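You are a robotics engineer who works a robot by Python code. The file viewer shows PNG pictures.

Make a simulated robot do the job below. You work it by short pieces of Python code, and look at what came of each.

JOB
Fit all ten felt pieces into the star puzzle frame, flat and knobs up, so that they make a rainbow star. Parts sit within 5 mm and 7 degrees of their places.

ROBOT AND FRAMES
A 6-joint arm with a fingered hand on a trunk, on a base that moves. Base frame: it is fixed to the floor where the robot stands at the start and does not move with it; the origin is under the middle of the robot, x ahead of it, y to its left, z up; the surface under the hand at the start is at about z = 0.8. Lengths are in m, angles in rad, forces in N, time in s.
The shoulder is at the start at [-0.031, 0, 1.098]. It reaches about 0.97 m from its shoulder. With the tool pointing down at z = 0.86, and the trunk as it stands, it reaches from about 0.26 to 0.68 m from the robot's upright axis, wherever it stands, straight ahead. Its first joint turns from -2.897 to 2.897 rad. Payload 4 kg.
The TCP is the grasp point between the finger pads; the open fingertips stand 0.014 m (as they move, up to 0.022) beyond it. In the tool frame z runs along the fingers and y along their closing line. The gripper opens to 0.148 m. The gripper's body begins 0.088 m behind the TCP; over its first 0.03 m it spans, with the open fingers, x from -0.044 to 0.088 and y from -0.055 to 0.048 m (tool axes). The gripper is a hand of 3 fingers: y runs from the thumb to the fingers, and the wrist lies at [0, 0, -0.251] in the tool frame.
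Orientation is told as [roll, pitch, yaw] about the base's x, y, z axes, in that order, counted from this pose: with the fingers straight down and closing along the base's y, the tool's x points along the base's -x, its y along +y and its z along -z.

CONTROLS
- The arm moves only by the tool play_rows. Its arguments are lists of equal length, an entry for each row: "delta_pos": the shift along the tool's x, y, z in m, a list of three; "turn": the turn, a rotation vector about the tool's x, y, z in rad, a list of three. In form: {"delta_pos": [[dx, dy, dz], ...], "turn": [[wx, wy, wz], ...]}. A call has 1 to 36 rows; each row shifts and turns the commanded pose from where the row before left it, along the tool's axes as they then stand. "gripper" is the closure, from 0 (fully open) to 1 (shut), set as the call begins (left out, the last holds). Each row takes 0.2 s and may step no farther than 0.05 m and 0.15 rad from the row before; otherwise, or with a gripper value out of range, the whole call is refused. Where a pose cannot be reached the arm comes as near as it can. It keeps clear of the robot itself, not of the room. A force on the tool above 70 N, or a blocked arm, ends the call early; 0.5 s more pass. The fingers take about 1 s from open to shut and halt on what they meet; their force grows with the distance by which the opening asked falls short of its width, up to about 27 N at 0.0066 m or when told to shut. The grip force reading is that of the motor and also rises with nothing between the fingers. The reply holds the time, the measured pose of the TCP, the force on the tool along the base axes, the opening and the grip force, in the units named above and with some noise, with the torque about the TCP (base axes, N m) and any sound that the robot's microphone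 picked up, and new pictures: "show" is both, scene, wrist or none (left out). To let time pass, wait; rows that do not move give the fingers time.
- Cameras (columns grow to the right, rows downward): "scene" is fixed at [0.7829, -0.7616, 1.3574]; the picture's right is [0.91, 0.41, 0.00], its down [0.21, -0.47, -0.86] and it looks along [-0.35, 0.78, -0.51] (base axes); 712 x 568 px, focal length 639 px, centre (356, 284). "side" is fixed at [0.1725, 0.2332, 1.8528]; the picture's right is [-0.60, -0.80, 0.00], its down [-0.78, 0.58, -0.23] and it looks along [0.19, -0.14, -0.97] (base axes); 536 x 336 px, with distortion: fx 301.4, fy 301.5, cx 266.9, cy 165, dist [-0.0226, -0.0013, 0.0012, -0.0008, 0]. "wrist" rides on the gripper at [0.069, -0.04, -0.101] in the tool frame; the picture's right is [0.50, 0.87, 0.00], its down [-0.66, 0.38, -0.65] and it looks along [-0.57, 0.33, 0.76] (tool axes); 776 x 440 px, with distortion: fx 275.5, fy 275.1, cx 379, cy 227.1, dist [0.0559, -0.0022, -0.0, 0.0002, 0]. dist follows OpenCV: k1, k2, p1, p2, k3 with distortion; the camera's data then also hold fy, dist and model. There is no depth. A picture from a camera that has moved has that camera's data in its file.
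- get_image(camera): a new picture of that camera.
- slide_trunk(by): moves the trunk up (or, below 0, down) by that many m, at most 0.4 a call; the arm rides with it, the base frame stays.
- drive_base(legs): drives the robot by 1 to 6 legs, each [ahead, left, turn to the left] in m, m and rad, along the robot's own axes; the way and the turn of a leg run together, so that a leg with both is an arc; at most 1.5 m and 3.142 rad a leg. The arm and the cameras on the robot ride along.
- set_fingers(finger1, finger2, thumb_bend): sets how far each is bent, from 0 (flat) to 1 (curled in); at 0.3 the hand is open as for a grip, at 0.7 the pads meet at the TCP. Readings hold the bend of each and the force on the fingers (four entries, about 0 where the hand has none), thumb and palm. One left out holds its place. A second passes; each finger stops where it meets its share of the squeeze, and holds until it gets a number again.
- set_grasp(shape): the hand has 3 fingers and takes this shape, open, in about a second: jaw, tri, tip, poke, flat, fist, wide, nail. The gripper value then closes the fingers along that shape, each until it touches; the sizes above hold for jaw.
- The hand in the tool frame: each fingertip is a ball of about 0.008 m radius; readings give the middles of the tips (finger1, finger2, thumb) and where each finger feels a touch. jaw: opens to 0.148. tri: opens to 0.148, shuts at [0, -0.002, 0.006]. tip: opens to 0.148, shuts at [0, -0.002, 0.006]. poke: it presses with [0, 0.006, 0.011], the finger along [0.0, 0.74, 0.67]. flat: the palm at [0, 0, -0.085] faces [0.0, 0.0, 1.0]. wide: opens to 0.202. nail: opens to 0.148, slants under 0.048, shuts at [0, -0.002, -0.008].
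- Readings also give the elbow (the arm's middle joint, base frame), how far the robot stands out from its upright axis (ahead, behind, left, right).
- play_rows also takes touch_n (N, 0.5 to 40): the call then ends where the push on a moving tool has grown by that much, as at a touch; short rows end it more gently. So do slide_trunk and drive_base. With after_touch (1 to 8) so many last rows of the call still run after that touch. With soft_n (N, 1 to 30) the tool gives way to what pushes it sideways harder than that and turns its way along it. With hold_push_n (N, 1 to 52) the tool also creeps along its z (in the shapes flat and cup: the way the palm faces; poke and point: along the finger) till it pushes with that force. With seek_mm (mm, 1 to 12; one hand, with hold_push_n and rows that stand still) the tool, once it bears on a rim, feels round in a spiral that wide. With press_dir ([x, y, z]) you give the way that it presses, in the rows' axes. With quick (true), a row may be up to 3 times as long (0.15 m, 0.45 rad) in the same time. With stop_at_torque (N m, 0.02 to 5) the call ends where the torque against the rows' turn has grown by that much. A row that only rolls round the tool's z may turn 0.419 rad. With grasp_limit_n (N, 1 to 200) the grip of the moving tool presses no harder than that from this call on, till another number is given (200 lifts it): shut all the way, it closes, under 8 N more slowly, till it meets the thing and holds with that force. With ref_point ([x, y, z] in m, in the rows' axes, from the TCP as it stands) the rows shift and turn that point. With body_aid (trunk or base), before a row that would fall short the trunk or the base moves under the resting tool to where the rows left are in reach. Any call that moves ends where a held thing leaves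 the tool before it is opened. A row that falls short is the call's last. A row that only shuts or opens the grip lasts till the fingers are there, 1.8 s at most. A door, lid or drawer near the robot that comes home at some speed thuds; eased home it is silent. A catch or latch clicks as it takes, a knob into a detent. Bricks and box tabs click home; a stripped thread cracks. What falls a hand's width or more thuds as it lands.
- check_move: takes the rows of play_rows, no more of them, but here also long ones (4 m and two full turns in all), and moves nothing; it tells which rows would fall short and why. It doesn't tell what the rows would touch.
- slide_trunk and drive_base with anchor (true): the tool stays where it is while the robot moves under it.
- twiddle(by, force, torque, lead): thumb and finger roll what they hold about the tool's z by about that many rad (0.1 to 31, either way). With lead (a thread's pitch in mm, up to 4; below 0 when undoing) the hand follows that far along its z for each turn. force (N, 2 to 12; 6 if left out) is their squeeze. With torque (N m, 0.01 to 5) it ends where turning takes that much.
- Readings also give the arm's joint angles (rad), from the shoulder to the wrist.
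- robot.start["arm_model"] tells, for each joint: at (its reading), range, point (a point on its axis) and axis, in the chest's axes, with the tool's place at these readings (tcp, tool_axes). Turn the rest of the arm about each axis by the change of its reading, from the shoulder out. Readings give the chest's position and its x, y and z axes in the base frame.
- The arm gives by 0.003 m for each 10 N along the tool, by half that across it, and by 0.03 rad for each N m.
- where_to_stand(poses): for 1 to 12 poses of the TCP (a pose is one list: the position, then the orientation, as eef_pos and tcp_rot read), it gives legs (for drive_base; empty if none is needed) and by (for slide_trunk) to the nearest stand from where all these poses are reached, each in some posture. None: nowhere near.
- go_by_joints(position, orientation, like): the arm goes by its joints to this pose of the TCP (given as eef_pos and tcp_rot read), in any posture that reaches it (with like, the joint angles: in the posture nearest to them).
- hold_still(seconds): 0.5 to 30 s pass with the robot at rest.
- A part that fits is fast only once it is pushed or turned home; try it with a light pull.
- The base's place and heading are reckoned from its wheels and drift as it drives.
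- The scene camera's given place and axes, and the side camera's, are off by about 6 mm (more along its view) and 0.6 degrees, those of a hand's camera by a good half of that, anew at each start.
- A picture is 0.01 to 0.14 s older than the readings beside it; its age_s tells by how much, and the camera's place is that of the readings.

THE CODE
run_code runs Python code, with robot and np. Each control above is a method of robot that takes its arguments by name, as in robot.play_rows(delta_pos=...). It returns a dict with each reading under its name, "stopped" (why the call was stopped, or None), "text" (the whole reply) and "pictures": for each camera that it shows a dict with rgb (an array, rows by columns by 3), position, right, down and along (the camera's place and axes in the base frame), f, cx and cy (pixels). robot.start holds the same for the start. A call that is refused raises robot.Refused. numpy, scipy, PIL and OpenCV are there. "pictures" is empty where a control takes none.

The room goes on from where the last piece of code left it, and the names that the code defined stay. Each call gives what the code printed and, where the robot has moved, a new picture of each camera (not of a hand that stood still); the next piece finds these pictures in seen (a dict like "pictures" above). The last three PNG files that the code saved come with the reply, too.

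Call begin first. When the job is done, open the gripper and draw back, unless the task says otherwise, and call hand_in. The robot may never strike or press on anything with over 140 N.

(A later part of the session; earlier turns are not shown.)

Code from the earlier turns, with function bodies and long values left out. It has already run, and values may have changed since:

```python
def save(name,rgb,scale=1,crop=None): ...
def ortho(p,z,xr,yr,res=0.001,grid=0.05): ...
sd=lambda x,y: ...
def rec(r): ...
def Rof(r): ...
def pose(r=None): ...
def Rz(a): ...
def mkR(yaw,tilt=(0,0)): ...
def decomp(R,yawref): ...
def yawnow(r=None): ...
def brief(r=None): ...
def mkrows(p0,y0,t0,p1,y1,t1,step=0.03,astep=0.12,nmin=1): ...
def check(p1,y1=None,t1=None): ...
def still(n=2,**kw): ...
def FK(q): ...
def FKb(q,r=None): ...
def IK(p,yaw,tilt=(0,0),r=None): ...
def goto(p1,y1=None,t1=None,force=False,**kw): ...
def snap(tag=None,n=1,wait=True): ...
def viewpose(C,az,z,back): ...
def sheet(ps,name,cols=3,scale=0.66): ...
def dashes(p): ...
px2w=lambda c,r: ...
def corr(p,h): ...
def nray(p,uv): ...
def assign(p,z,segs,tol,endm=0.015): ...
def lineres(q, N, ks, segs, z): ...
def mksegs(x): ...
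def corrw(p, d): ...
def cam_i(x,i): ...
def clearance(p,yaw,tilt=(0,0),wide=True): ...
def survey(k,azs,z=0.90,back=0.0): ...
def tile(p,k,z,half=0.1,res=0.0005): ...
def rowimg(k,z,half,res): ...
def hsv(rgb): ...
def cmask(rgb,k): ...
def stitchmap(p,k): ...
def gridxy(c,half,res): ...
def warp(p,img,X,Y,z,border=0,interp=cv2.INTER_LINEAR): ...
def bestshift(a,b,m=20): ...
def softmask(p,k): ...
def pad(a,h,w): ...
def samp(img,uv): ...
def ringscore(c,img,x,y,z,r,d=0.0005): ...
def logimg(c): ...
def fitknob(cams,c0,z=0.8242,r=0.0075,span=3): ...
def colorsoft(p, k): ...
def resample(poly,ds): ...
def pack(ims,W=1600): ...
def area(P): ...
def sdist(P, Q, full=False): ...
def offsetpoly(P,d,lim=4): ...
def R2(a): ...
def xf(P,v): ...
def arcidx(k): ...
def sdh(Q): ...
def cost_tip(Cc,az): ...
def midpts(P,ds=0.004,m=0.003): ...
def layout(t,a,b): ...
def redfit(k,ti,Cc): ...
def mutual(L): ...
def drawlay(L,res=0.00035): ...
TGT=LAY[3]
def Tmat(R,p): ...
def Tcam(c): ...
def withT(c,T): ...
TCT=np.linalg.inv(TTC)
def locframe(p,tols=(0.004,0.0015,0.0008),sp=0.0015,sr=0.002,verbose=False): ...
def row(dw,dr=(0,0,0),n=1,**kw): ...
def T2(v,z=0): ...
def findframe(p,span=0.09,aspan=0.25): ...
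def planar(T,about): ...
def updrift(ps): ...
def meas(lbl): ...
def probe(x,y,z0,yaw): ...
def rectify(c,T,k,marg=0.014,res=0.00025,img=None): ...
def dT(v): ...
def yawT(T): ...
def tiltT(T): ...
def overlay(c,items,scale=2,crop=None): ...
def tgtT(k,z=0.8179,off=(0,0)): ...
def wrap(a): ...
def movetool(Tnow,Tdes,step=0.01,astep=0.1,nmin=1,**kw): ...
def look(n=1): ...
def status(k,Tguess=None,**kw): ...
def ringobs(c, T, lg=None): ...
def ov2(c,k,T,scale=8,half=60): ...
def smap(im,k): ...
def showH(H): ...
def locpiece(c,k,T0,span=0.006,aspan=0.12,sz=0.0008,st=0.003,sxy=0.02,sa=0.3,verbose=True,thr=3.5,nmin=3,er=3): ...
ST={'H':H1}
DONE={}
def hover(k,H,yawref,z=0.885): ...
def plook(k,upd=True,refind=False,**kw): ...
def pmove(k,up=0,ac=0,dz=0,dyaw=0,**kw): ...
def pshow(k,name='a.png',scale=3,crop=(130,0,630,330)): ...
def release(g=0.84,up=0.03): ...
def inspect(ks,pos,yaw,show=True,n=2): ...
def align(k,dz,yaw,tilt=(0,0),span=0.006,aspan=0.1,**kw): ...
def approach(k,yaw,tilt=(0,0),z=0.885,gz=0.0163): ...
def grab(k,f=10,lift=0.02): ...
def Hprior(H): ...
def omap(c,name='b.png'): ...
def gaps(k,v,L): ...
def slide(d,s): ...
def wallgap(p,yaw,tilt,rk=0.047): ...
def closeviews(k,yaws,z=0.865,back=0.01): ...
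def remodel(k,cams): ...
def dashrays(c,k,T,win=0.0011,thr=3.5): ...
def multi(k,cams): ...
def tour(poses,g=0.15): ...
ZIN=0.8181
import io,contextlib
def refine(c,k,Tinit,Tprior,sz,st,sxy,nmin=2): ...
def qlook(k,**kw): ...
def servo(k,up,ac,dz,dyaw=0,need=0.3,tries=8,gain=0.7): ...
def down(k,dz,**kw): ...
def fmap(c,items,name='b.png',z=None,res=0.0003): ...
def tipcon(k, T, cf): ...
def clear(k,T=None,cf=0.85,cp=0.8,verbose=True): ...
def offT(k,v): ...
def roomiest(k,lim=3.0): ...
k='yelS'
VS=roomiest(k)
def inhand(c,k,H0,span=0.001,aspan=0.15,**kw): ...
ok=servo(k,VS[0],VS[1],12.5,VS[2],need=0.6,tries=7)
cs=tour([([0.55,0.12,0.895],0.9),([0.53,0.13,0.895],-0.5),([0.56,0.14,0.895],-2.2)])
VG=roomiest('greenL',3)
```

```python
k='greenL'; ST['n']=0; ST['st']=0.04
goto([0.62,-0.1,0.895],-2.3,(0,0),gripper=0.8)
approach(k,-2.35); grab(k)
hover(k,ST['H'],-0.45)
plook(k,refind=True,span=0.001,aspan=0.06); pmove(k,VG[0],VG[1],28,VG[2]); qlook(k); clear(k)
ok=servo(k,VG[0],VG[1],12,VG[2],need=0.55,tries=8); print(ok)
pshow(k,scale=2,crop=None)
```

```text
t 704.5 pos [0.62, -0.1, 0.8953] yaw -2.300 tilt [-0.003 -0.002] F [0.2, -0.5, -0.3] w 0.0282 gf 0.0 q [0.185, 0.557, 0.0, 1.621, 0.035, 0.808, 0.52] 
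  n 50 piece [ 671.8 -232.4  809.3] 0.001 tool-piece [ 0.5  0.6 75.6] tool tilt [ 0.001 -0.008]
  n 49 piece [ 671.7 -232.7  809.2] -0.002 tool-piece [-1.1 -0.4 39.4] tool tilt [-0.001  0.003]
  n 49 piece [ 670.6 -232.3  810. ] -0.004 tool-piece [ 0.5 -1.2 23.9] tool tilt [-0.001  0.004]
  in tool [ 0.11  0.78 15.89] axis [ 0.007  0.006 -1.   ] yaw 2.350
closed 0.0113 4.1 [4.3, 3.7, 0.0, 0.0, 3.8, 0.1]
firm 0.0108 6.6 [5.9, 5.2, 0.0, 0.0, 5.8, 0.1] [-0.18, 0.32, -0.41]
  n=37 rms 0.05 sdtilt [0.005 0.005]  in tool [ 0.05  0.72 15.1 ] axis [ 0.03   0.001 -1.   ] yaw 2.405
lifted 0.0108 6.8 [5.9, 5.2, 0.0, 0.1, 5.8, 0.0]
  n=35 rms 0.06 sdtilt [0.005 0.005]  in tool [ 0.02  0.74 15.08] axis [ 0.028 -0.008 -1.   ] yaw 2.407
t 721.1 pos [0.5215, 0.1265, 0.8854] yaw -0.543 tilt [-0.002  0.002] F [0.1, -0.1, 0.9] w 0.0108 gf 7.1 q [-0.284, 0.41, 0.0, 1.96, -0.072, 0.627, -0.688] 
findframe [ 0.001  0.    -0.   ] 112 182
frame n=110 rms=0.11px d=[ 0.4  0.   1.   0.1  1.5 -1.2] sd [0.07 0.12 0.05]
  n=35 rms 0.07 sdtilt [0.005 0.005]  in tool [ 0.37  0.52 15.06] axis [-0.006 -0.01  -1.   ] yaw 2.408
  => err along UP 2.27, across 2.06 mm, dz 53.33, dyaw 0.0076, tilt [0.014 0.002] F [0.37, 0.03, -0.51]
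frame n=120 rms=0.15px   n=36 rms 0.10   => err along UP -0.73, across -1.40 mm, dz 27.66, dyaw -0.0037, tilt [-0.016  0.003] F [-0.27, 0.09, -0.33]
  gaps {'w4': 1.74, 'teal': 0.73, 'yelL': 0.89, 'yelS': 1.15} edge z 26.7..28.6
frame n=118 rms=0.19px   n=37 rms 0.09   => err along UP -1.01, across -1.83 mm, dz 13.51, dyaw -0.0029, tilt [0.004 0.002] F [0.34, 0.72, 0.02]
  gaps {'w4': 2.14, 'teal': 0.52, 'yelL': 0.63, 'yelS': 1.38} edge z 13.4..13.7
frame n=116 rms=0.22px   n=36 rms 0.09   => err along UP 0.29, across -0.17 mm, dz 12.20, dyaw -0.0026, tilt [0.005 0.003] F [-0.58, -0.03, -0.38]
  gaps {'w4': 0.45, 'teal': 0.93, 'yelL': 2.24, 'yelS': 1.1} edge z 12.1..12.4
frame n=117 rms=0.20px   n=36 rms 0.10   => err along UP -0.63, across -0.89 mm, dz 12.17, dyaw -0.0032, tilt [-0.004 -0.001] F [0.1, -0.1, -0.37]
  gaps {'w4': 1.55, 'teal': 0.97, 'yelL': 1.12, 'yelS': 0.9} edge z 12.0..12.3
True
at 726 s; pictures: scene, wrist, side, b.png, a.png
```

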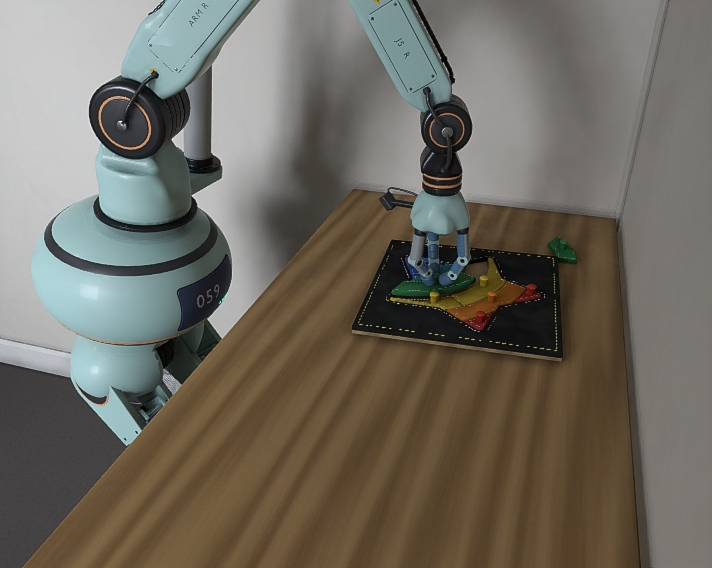

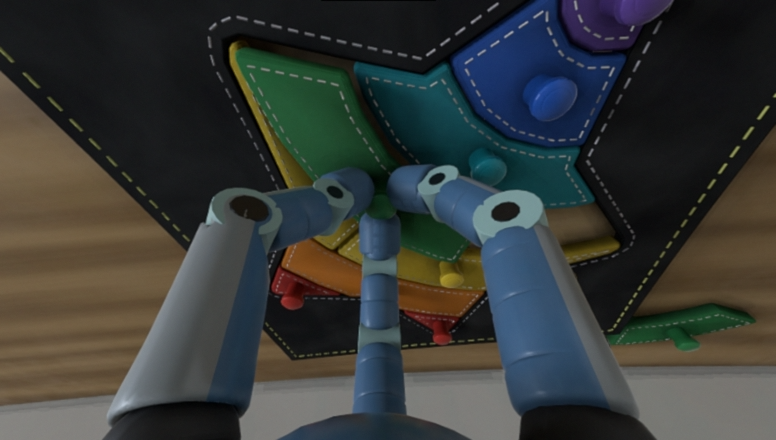

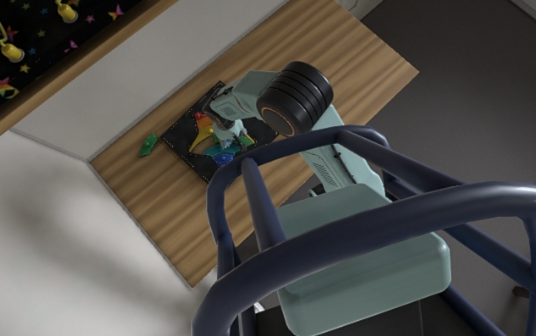

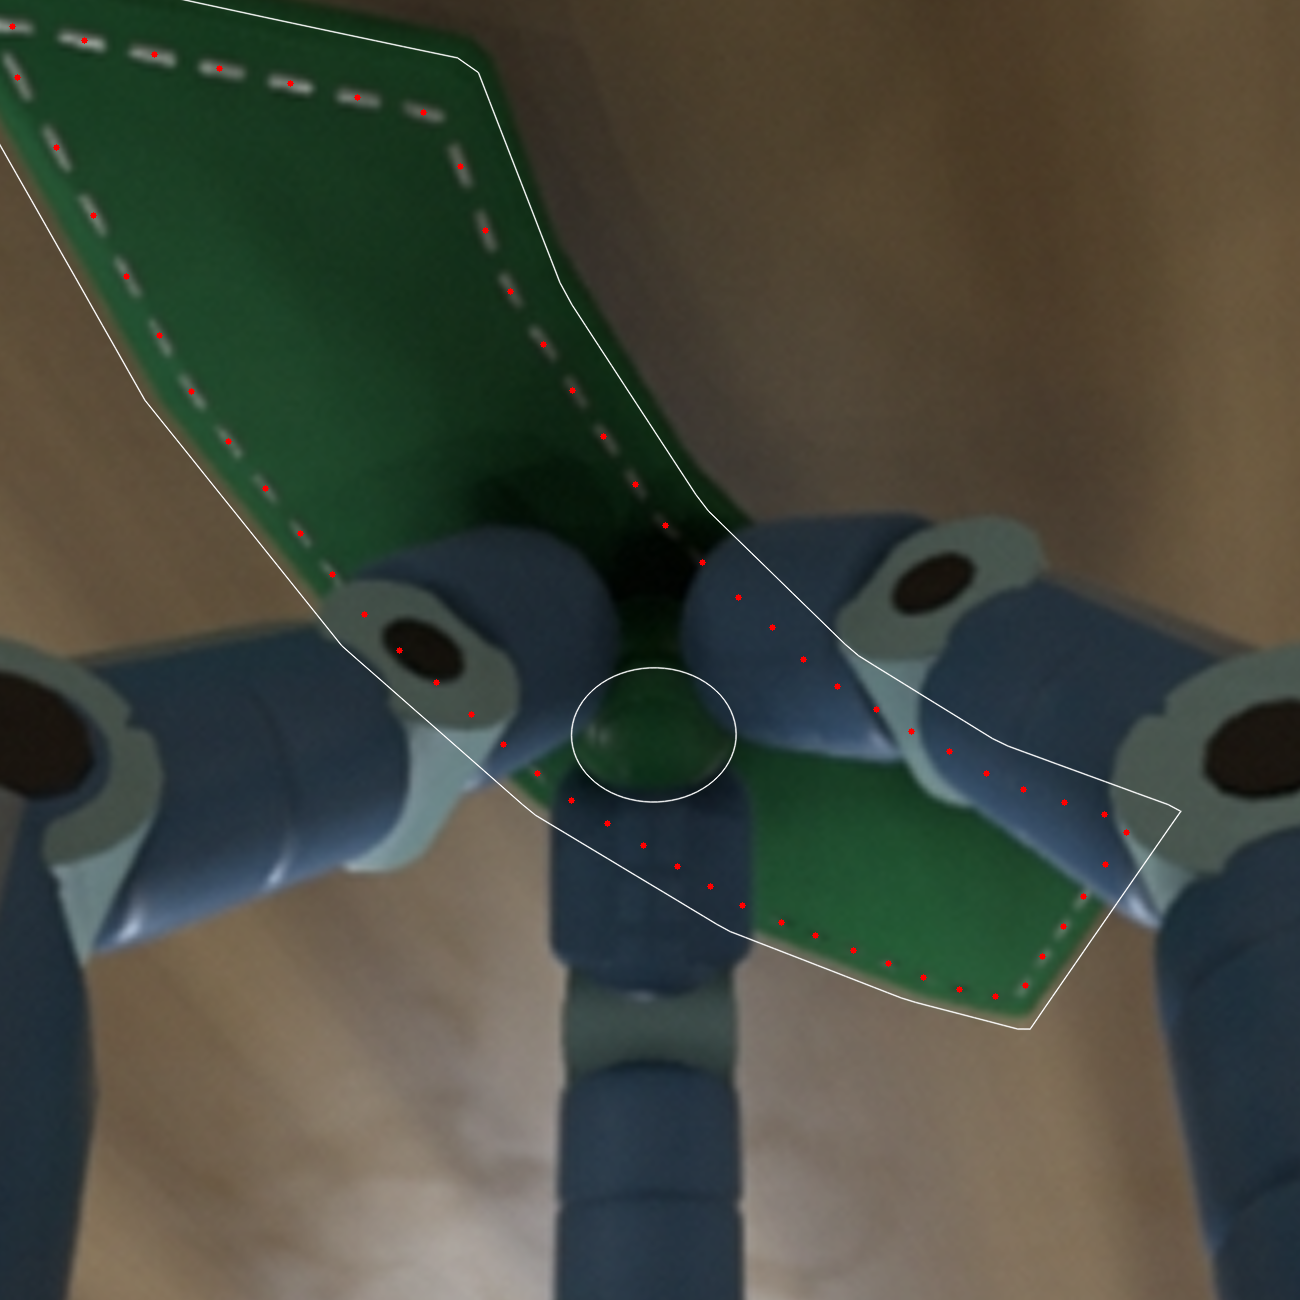

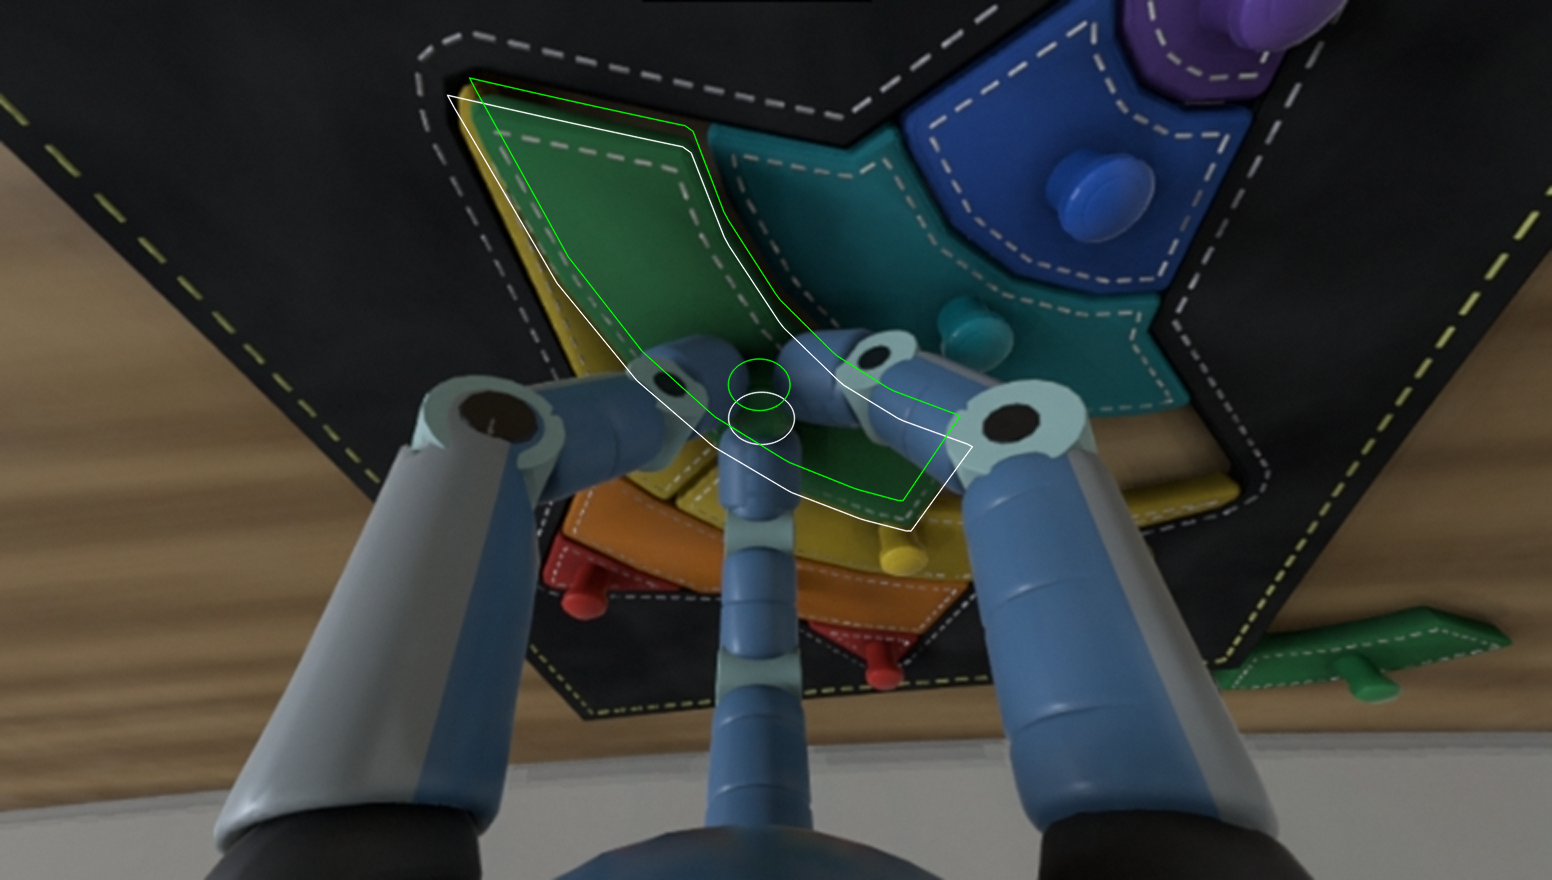

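```python
for d in (2.5,2.5,2.5,2.5):
    r=down(k,d)
    if r['stopped'] or np.linalg.norm(tiltT(ST['T']))>0.025 or (min(clear(k,verbose=False).values())<0.1 and ST['T'][2,3]-ZIN>0.007): break
pshow(k,scale=2,crop=None)
```

```text
frame n=112 rms=0.16px   n=36 rms 0.09   => err along UP -0.51, across -0.86 mm, dz 8.91, dyaw -0.0026, tilt [-0.005 -0.001] F [-0.06, -0.25, 0.23]
  gaps {'w4': 1.45, 'teal': 0.95, 'yelL': 1.27, 'yelS': 0.93} edge z 8.7..9.1
frame n=113 rms=0.17px   n=37 rms 0.09   => err along UP -0.44, across -0.98 mm, dz 7.00, dyaw 0.0158, tilt [-0.007 -0.014] F [-0.3, -0.59, -0.34]
  gaps {'w4': 2.1, 'teal': 1.22, 'yelL': 2.2, 'yelS': -0.08} edge z 6.3..7.5
frame n=109 rms=0.18px   n=36 rms 0.10   => err along UP -1.22, across -0.44 mm, dz 3.69, dyaw 0.0095, tilt [-0.044 -0.035] F [-0.05, 0.38, -0.38]
  gaps {'w4': 2.79, 'teal': 2.59, 'yelL': 0.93, 'yelS': -0.95} edge z 2.1..5.0
at 730 s; pictures: scene, wrist, side, a.png
```

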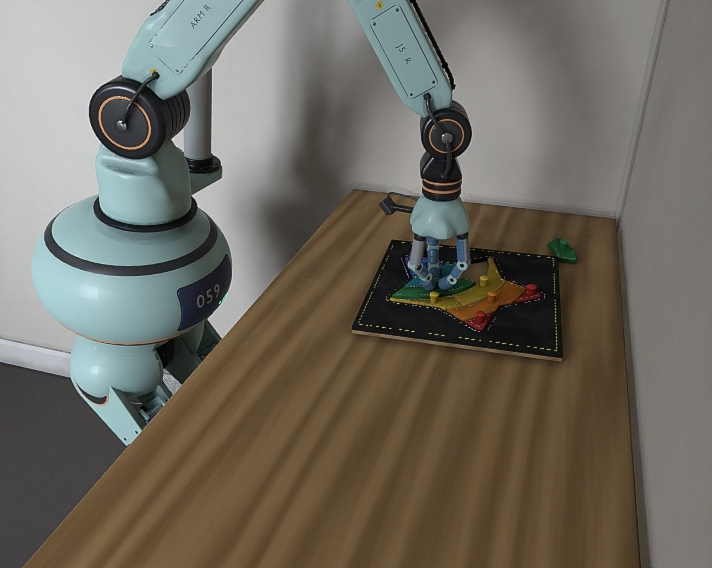

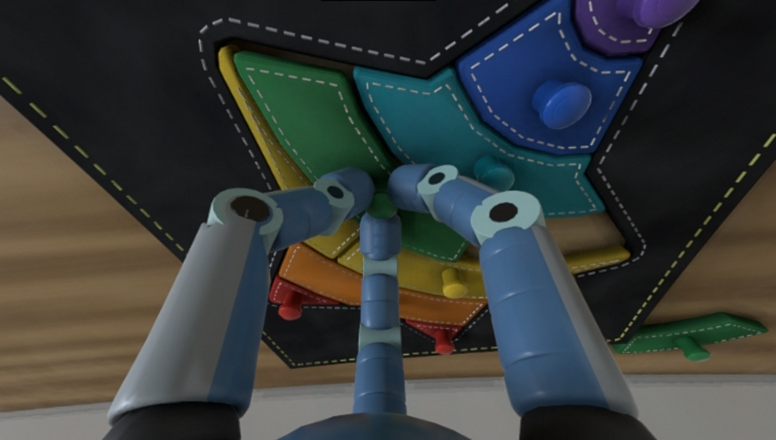

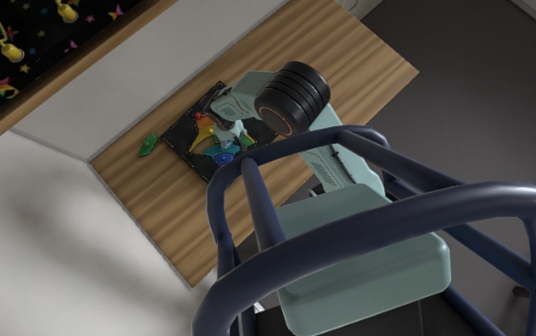

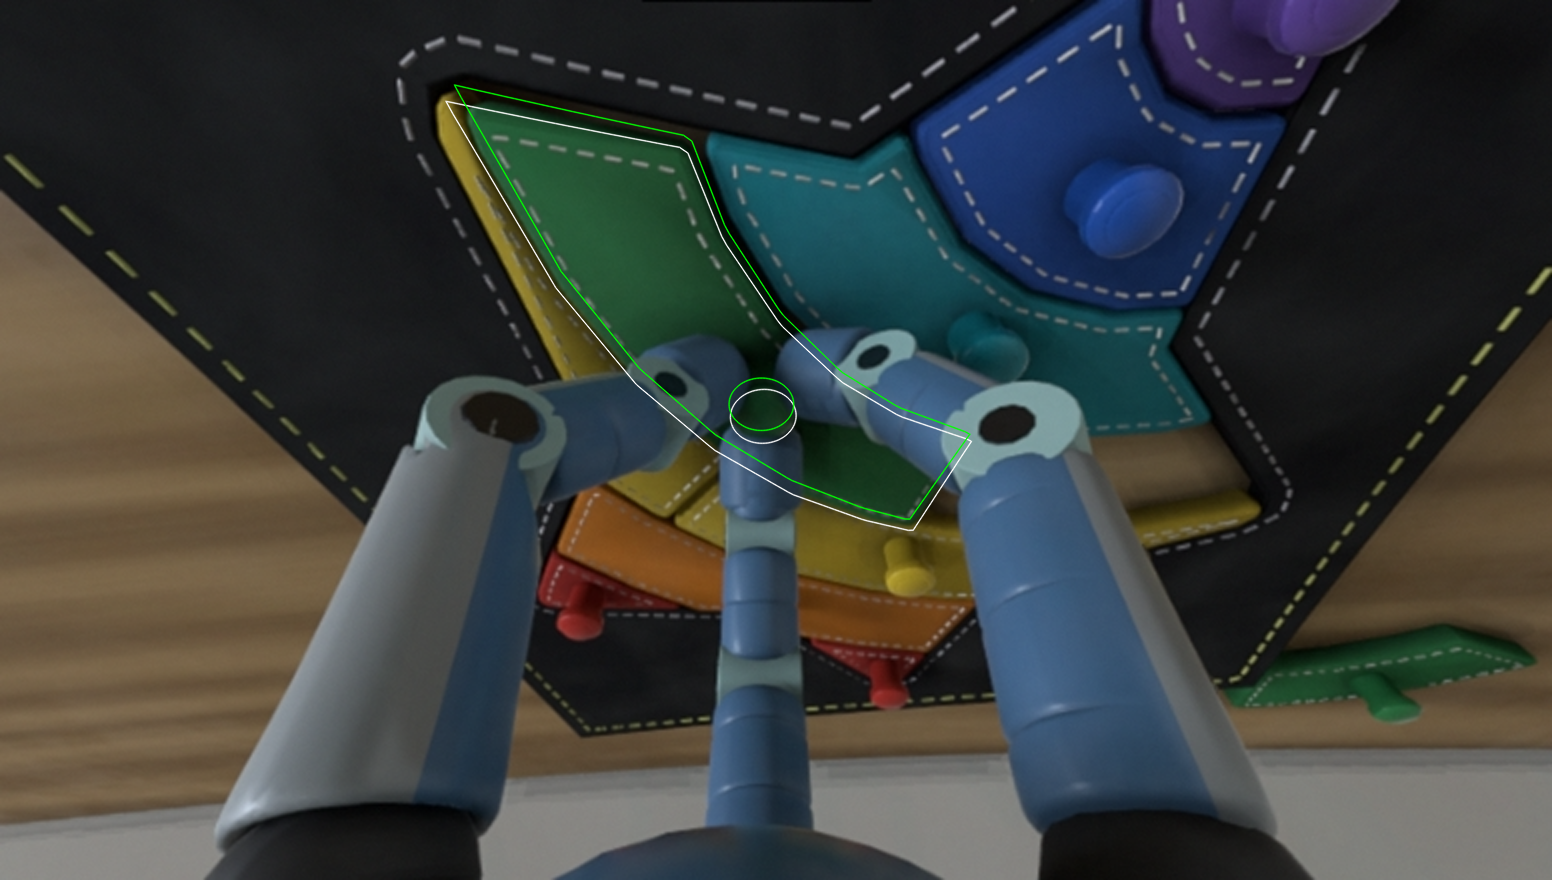

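```python
print(k, ST)
r=qlook(k)
print(r)
import inspect as _ins
```

```text
greenL {'H': array([[ 0.74908233,  0.66072591,  0.04813462,  0.00005894],
       [ 0.66078554, -0.75038368,  0.01693508,  0.00066711],
       [ 0.04730888,  0.01912089, -0.99869728,  0.01534549],
       [ 0.        ,  0.        ,  0.        ,  1.        ]]), 'c': {'position': array([0.50504744, 0.1106186 , 0.93630029]), 'right': array([ 0.09771899,  0.99520078, -0.00513783]), 'down': array([ 0.74772206, -0.07001008,  0.66031077]), 'along': array([ 0.6567821 , -0.06836657, -0.75097489]), 'f': 275.5, 'cx': 379.0, 'cy': 227.1, 'fy': 275.1, 'dist': array([ 0.0559, -0.0022, -0.    ,  0.0002,  0.    ]), 'model': 'radial', 'age_s': 0.039, 'rgb': array([[[ 25,  24,  27],
        [ 25,  25,  28],
        [ 24,  25,  27],
        ...,
        [ 17,  18,  18],
        [ 17,  17,  19],
        [ 17,  17,  20]],

       [[ 25,  25,  27],
        [ 24,  24,  27],
        [ 24,  24,  27],
        ...,
        [ 17,  17,  19],
        [ 17,  17,  20],
        [ 17,  16,  20]],

       [[ 24,  24,  25],
        [ 25,  26,  28],
        [ 25,  26,  28],
        ...,
        [ 17,  18,  19],
        [ 17,  17,  20],
        [ 16,  16,  20]],

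       ...,

       [[141, 141, 137],
        [142, 141, 138],
        [142, 142, 137],
        ...,
        [129, 127, 123],
        [128, 127, 122],
        [127, 126, 121]],

       [[141, 141, 137],
        [142, 142, 138],
        [142, 142, 139],
        ...,
        [127, 126, 121],
        [127, 126, 121],
        [127, 127, 122]],

       [[140, 141, 137],
        [141, 142, 139],
        [140, 141, 138],
        ...,
        [128, 127, 122],
        [129, 127, 122],
        [128, 127, 123]]], shape=(440, 776, 3), dtype=uint8), 'tag': 'w', 'r': {'stopped': None, 'time': 730.0, 'eef_pos': [0.5265, 0.1253, 0.8365], 'tcp_rot': [0.003, -0.007, -0.554], 'force': [0.6, 1.2, -1.1], 'mean force': [-0.05, 0.38, -0.38], 'ft_torque': [0.03, -0.02, 0.02], 'grip_width': 0.0097, 'grasp_force': 7.6, 'shape': 'tip', 'bend': [0.67, 0.68, 0.67], 'finger forces': [5.3, 6.0, 0.0, 0.0, 5.7, 0.0], 'fingertips': [[0.0109, 0.0058, 0.0056], [-0.0107, 0.0054, 0.0049], [0.0, -0.012, 0.0051]], 'touch': [[0.007, 0.0036, 0.0068], [-0.0052, 0.0035, 0.0056], [0.0004, -0.0059, 0.0049]], 'joint angles': [-0.281, 0.517, 0.0, 1.96, -0.094, 0.513, -0.656], 'elbow': [0.3336, 0.06, 1.3696], "joints allow a turn about the tool's z of": [3.665, -2.269], 'trunk travel left (down, up)': [-0.25, 0.067], 'robot x, y, heading': [0.1078, -0.0002, -0.002], 'stands out': [0.474, 0.293, 0.35, 0.26], 'chest position': [0.0483, 0.001, 1.1026], 'chest axes': [[0.988, -0.0017, -0.1542], [0.0017, 1.0, 0.0], [0.1542, -0.0003, 0.988]]}, 'info': 'frame n=109 rms=0.18px d=[ 1.  -0.5  0.9 -0.6 -0.3  1. ]', 'n': 109, 'sd': array([0.00003898, 0.00006676, 0.00003795, 0.00027307, 0.00025495, 0.00024432])}, 'Tt': array([[-0.81314527,  0.58203456,  0.00552628,  0.58135144],
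       [ 0.58203013,  0.81316324, -0.00254489,  0.10243861],
       [-0.00597498,  0.0011471 , -0.99998149,  0.83713231],
       [ 0.        ,  0.        ,  0.        ,  1.        ]]), 'T': array([[-0.22425129, -0.97390971, -0.03480271,  0.5817766 ],
       [ 0.9731946 , -0.2256707 ,  0.04432836,  0.10297633],
       [-0.05102577, -0.02392912,  0.99841062,  0.82178751],
       [ 0.        ,  0.        ,  0.        ,  1.        ]]), 'n': 36, 'st': 0.04}
frame n=112 rms=0.17px   n=36 rms 0.08   => err along UP -1.21, across -0.42 mm, dz 3.69, dyaw 0.0098, tilt [-0.042 -0.034] F [-0.31, 0.11, -0.05]
[[-0.22460025 -0.97385787 -0.03399384  0.58175579]
 [ 0.97322569 -0.22593018  0.04227665  0.10296453]
 [-0.04885168 -0.02358834  0.99852747  0.821794  ]
 [ 0.          0.          0.          1.        ]]
at 730 s; pictures: scene, wrist, side
```

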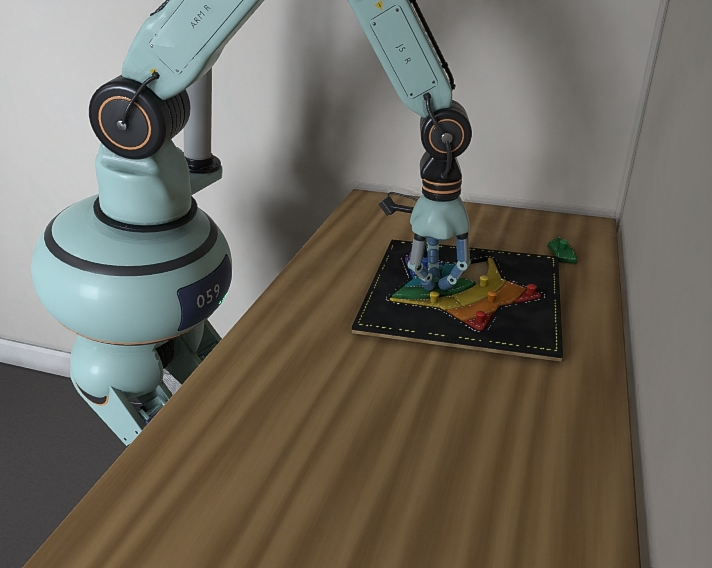

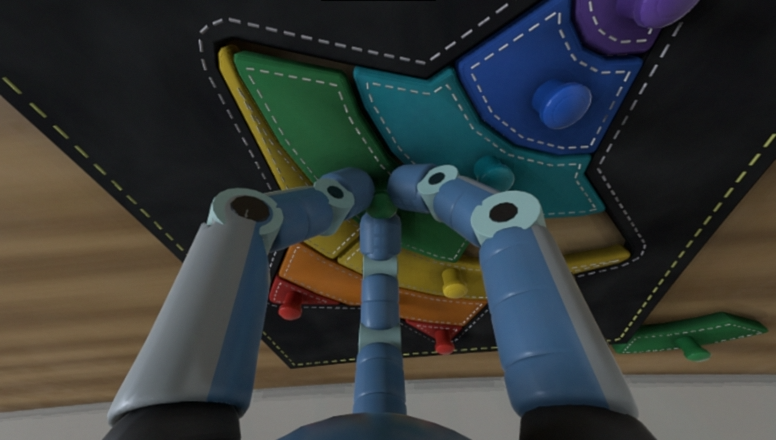

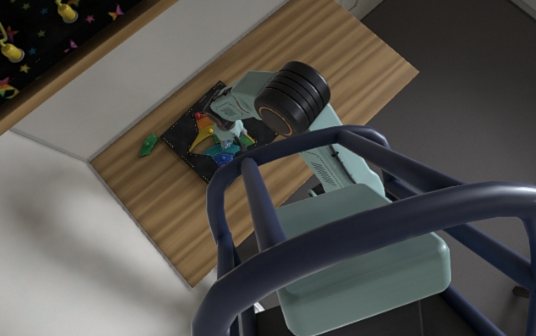

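```python
print(clear(k))
pshow(k,scale=2)
```

```text
  gaps {'w4': 2.77, 'teal': 2.55, 'yelL': 0.98, 'yelS': -0.96} edge z 2.2..5.0
{'w4': np.float64(2.771551393610935), 'teal': np.float64(2.5477155023373577), 'yelL': np.float64(0.9776273473801972), 'yelS': np.float64(-0.9600196698388108)}
at 730 s; pictures: a.png
```

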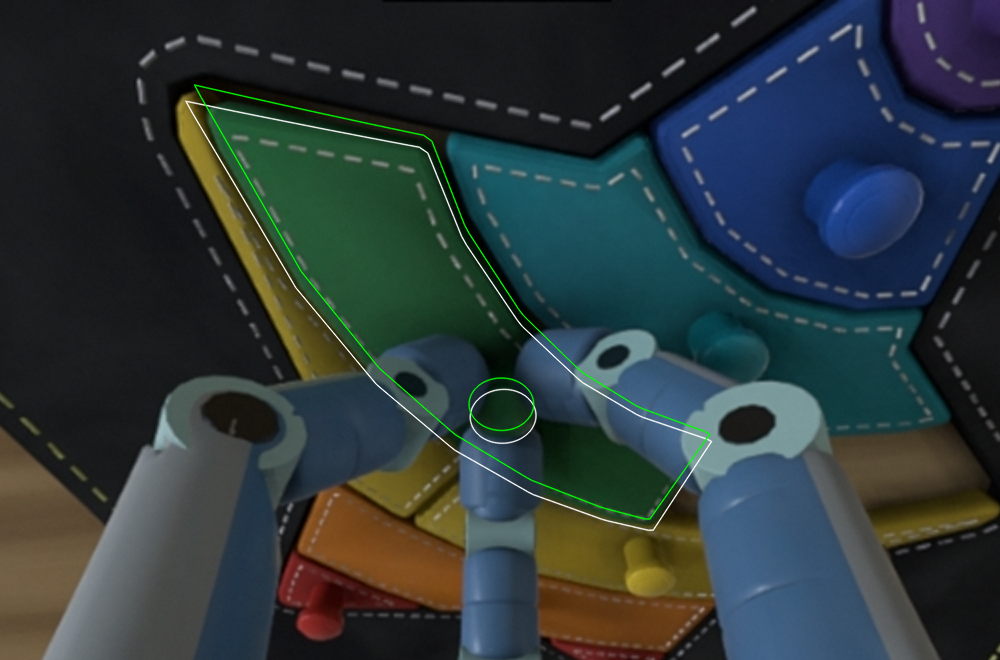

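```python
v=roomiest(k)
r=pmove(k,-0.2,0.0,2.5,0.003,step=0.001,astep=0.02,touch_n=3); qlook(k); clear(k); pshow(k,scale=2)
```

```text
roomiest [-0.355 -0.737 -0.002]
  gaps {'w4': 1.3, 'teal': 0.95, 'yelL': 1.52, 'yelS': 0.94} edge z 0.0..0.0
frame n=111 rms=0.15px   n=35 rms 0.10   => err along UP 0.57, across -0.41 mm, dz 2.12, dyaw 0.0054, tilt [-0.007  0.009] F [0.23, 0.82, -0.2]
  gaps {'w4': 0.51, 'teal': 0.56, 'yelL': 2.91, 'yelS': 0.92} edge z 1.3..3.0
at 732 s; pictures: scene, wrist, side, a.png
```

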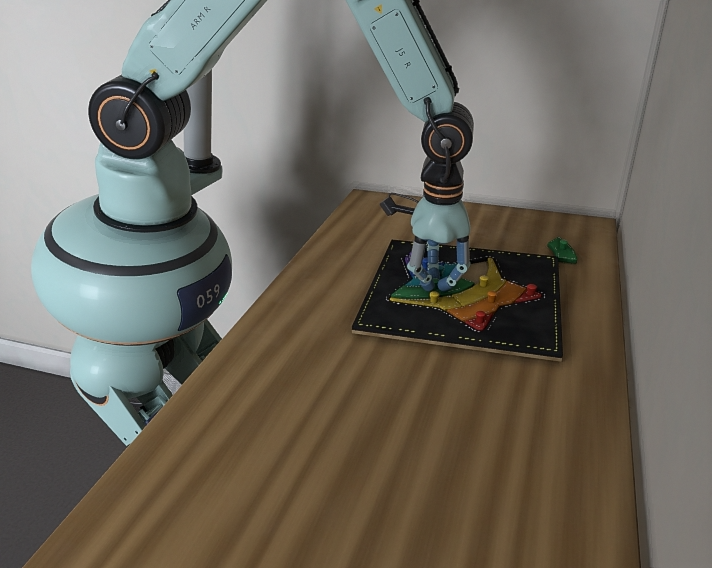

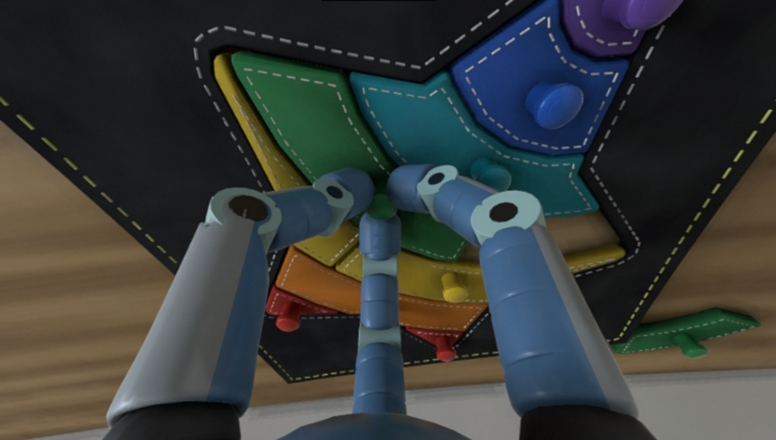

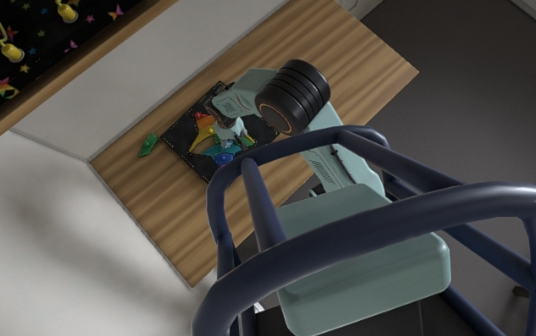

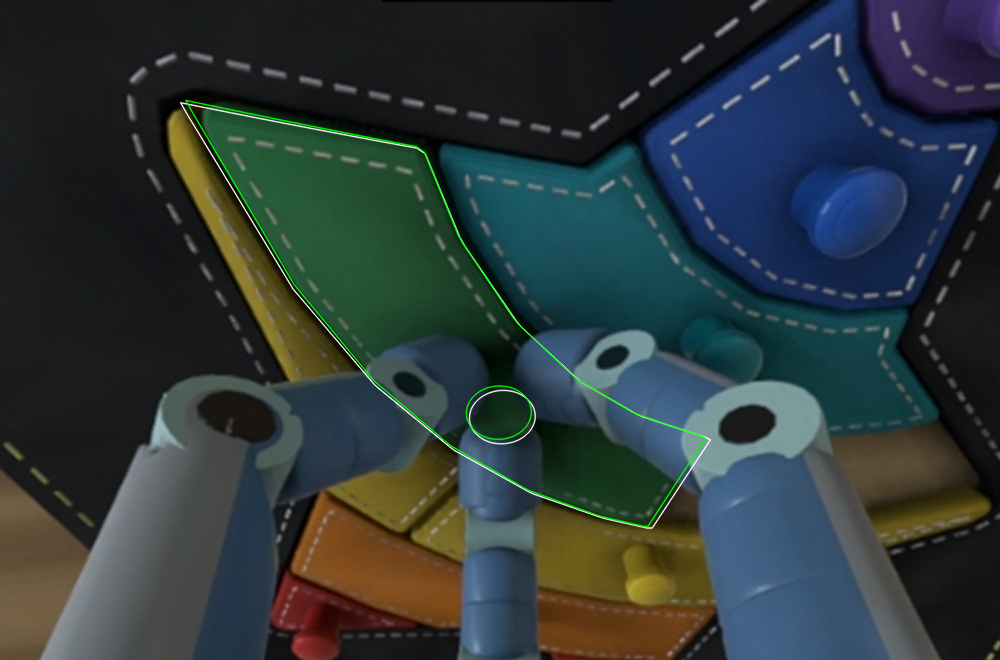

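```python
r=down(k,2.0)
```

```text
frame n=116 rms=0.21px   n=36 rms 0.10   => err along UP -0.30, across 0.30 mm, dz 0.32, dyaw -0.0037, tilt [0.003 0.004] F [-0.32, 0.0, -0.09]
  gaps {'w4': 0.82, 'teal': 1.61, 'yelL': 1.65, 'yelS': 0.41} edge z 0.2..0.5
at 733 s; pictures: scene, wrist, side
```

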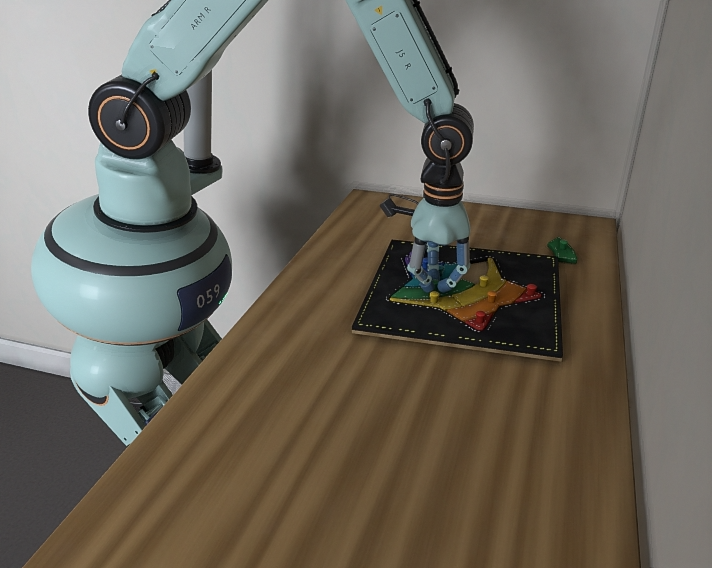

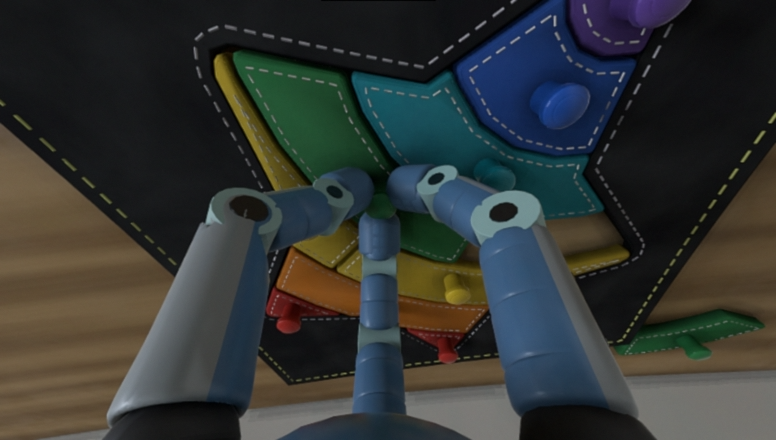

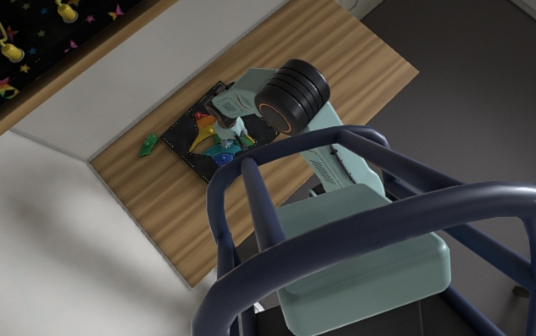

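```python
release(0.84)
DONE['greenL']=ST['T']
cams=tour([((0.565,0.125,0.895),-0.55),((0.57,0.16,0.895),0.3),((0.56,0.19,0.895),1.0)])
for j in ['greenL','yelS','yelL','teal','orange','blue']: multi(j,cams)
save('a.png',cams[1]['rgb'],2)
```

```text
open 0.0253 [0.1, 0.0, 0.0, 0.0, 0.1, 0.0]
frame n=114 rms=0.09px d=[ 0.4 -0.   0.2 -0.2 -1.3  0.2]
frame n=114 rms=0.17px d=[ 0.7 -1.1  1.2 -1.8 -0.  -1.5]
frame n=99 rms=0.10px d=[ 1.9 -0.2  0.6 -0.8 -1.9 -1. ]
greenL  views 3 n=111 up -0.56 ac -0.02 dz -0.14(0.14) dyaw -0.005 tilt [-0.007 -0.   ](0.005) edge z -0.5..0.2
yelS    views 2 n= 51 up -0.65 ac  0.07 dz  0.79(0.36) dyaw -0.009 tilt [-0.045  0.04 ](0.012) edge z -1.3..4.3
yelL    views 3 n=187 up -1.18 ac -0.48 dz -0.26(0.08) dyaw  0.012 tilt [0.003 0.   ](0.002) edge z -0.5..0.1
teal    views 3 n=133 up  0.61 ac -0.42 dz -0.18(0.08) dyaw  0.001 tilt [-0.     0.006](0.003) edge z -0.4..0.1
orange  views 3 n=155 up -0.70 ac -0.46 dz -0.13(0.09) dyaw  0.002 tilt [-0.004  0.004](0.002) edge z -0.6..0.3
blue    views 3 n= 55 up  0.37 ac -0.55 dz  0.05(0.17) dyaw  0.000 tilt [-0.006  0.008](0.005) edge z -0.3..0.4
at 743 s; pictures: scene, wrist, side, a.png
```

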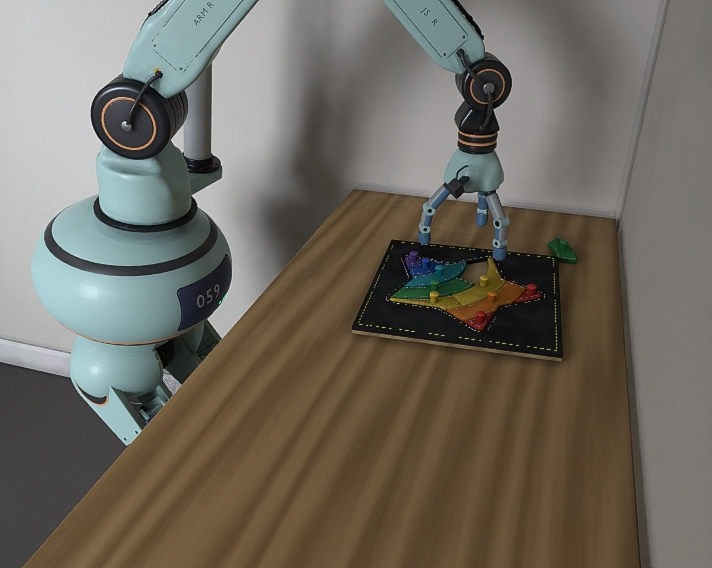

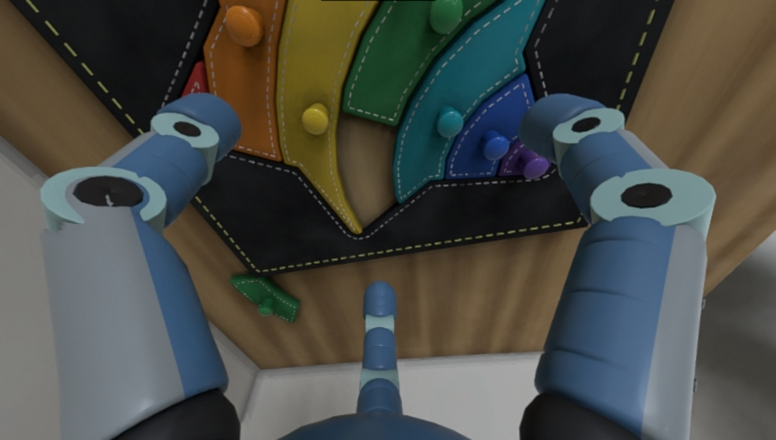

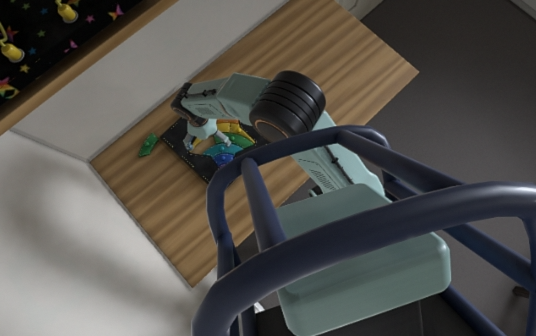

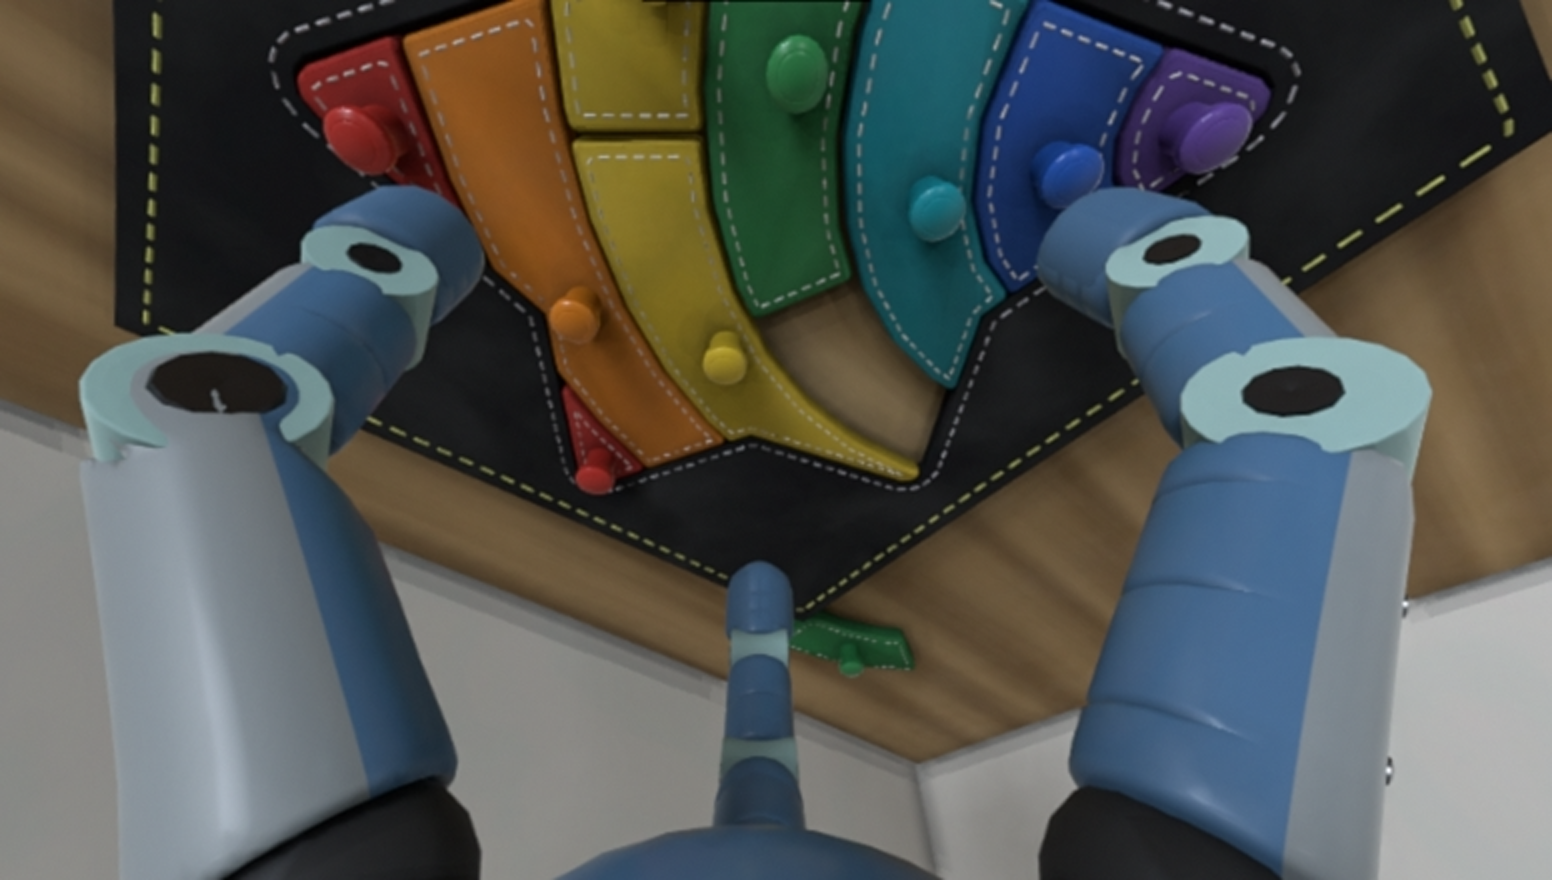

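```python
print(TGT['yelS'])
cams=tour([((0.585,0.075,0.895),0.3),((0.60,0.085,0.895),1.0),((0.585,0.07,0.895),-0.6)])
for j in ['yelS','greenL','red2','red1']: multi(j,cams)
save('a.png',cams[0]['rgb'],2); save('b.png',cams[1]['rgb'],2)
```

```text
[ 0.58835926  0.06586025 -3.29553859]
frame n=140 rms=0.16px d=[ 0.3 -0.6  0.   0.1 -0.2 -1.4]
frame n=132 rms=0.18px d=[ 0.5 -1.6  1.3 -1.8 -0.4 -0.8]
frame n=113 rms=0.17px d=[ 1.  -0.9  0.3 -0.   0.3  0.3]
yelS    views 3 n= 90 up -0.81 ac  0.37 dz -0.28(0.10) dyaw  0.002 tilt [-0.006  0.001](0.005) edge z -0.5..-0.1
greenL  views 3 n=121 up -0.54 ac  0.06 dz -0.30(0.07) dyaw -0.006 tilt [0.003 0.   ](0.002) edge z -0.4..-0.2
red2    views 2 n= 27 up -0.52 ac  0.10 dz  0.29(0.21) dyaw  0.012 tilt [-0.003 -0.011](0.011) edge z 0.1..0.5
red1    views 3 n= 43 up -0.57 ac  0.20 dz -0.42(0.13) dyaw  0.019 tilt [0.024 0.003](0.010) edge z -0.9..0.3
at 751 s; pictures: scene, wrist, side, a.png, b.png
```

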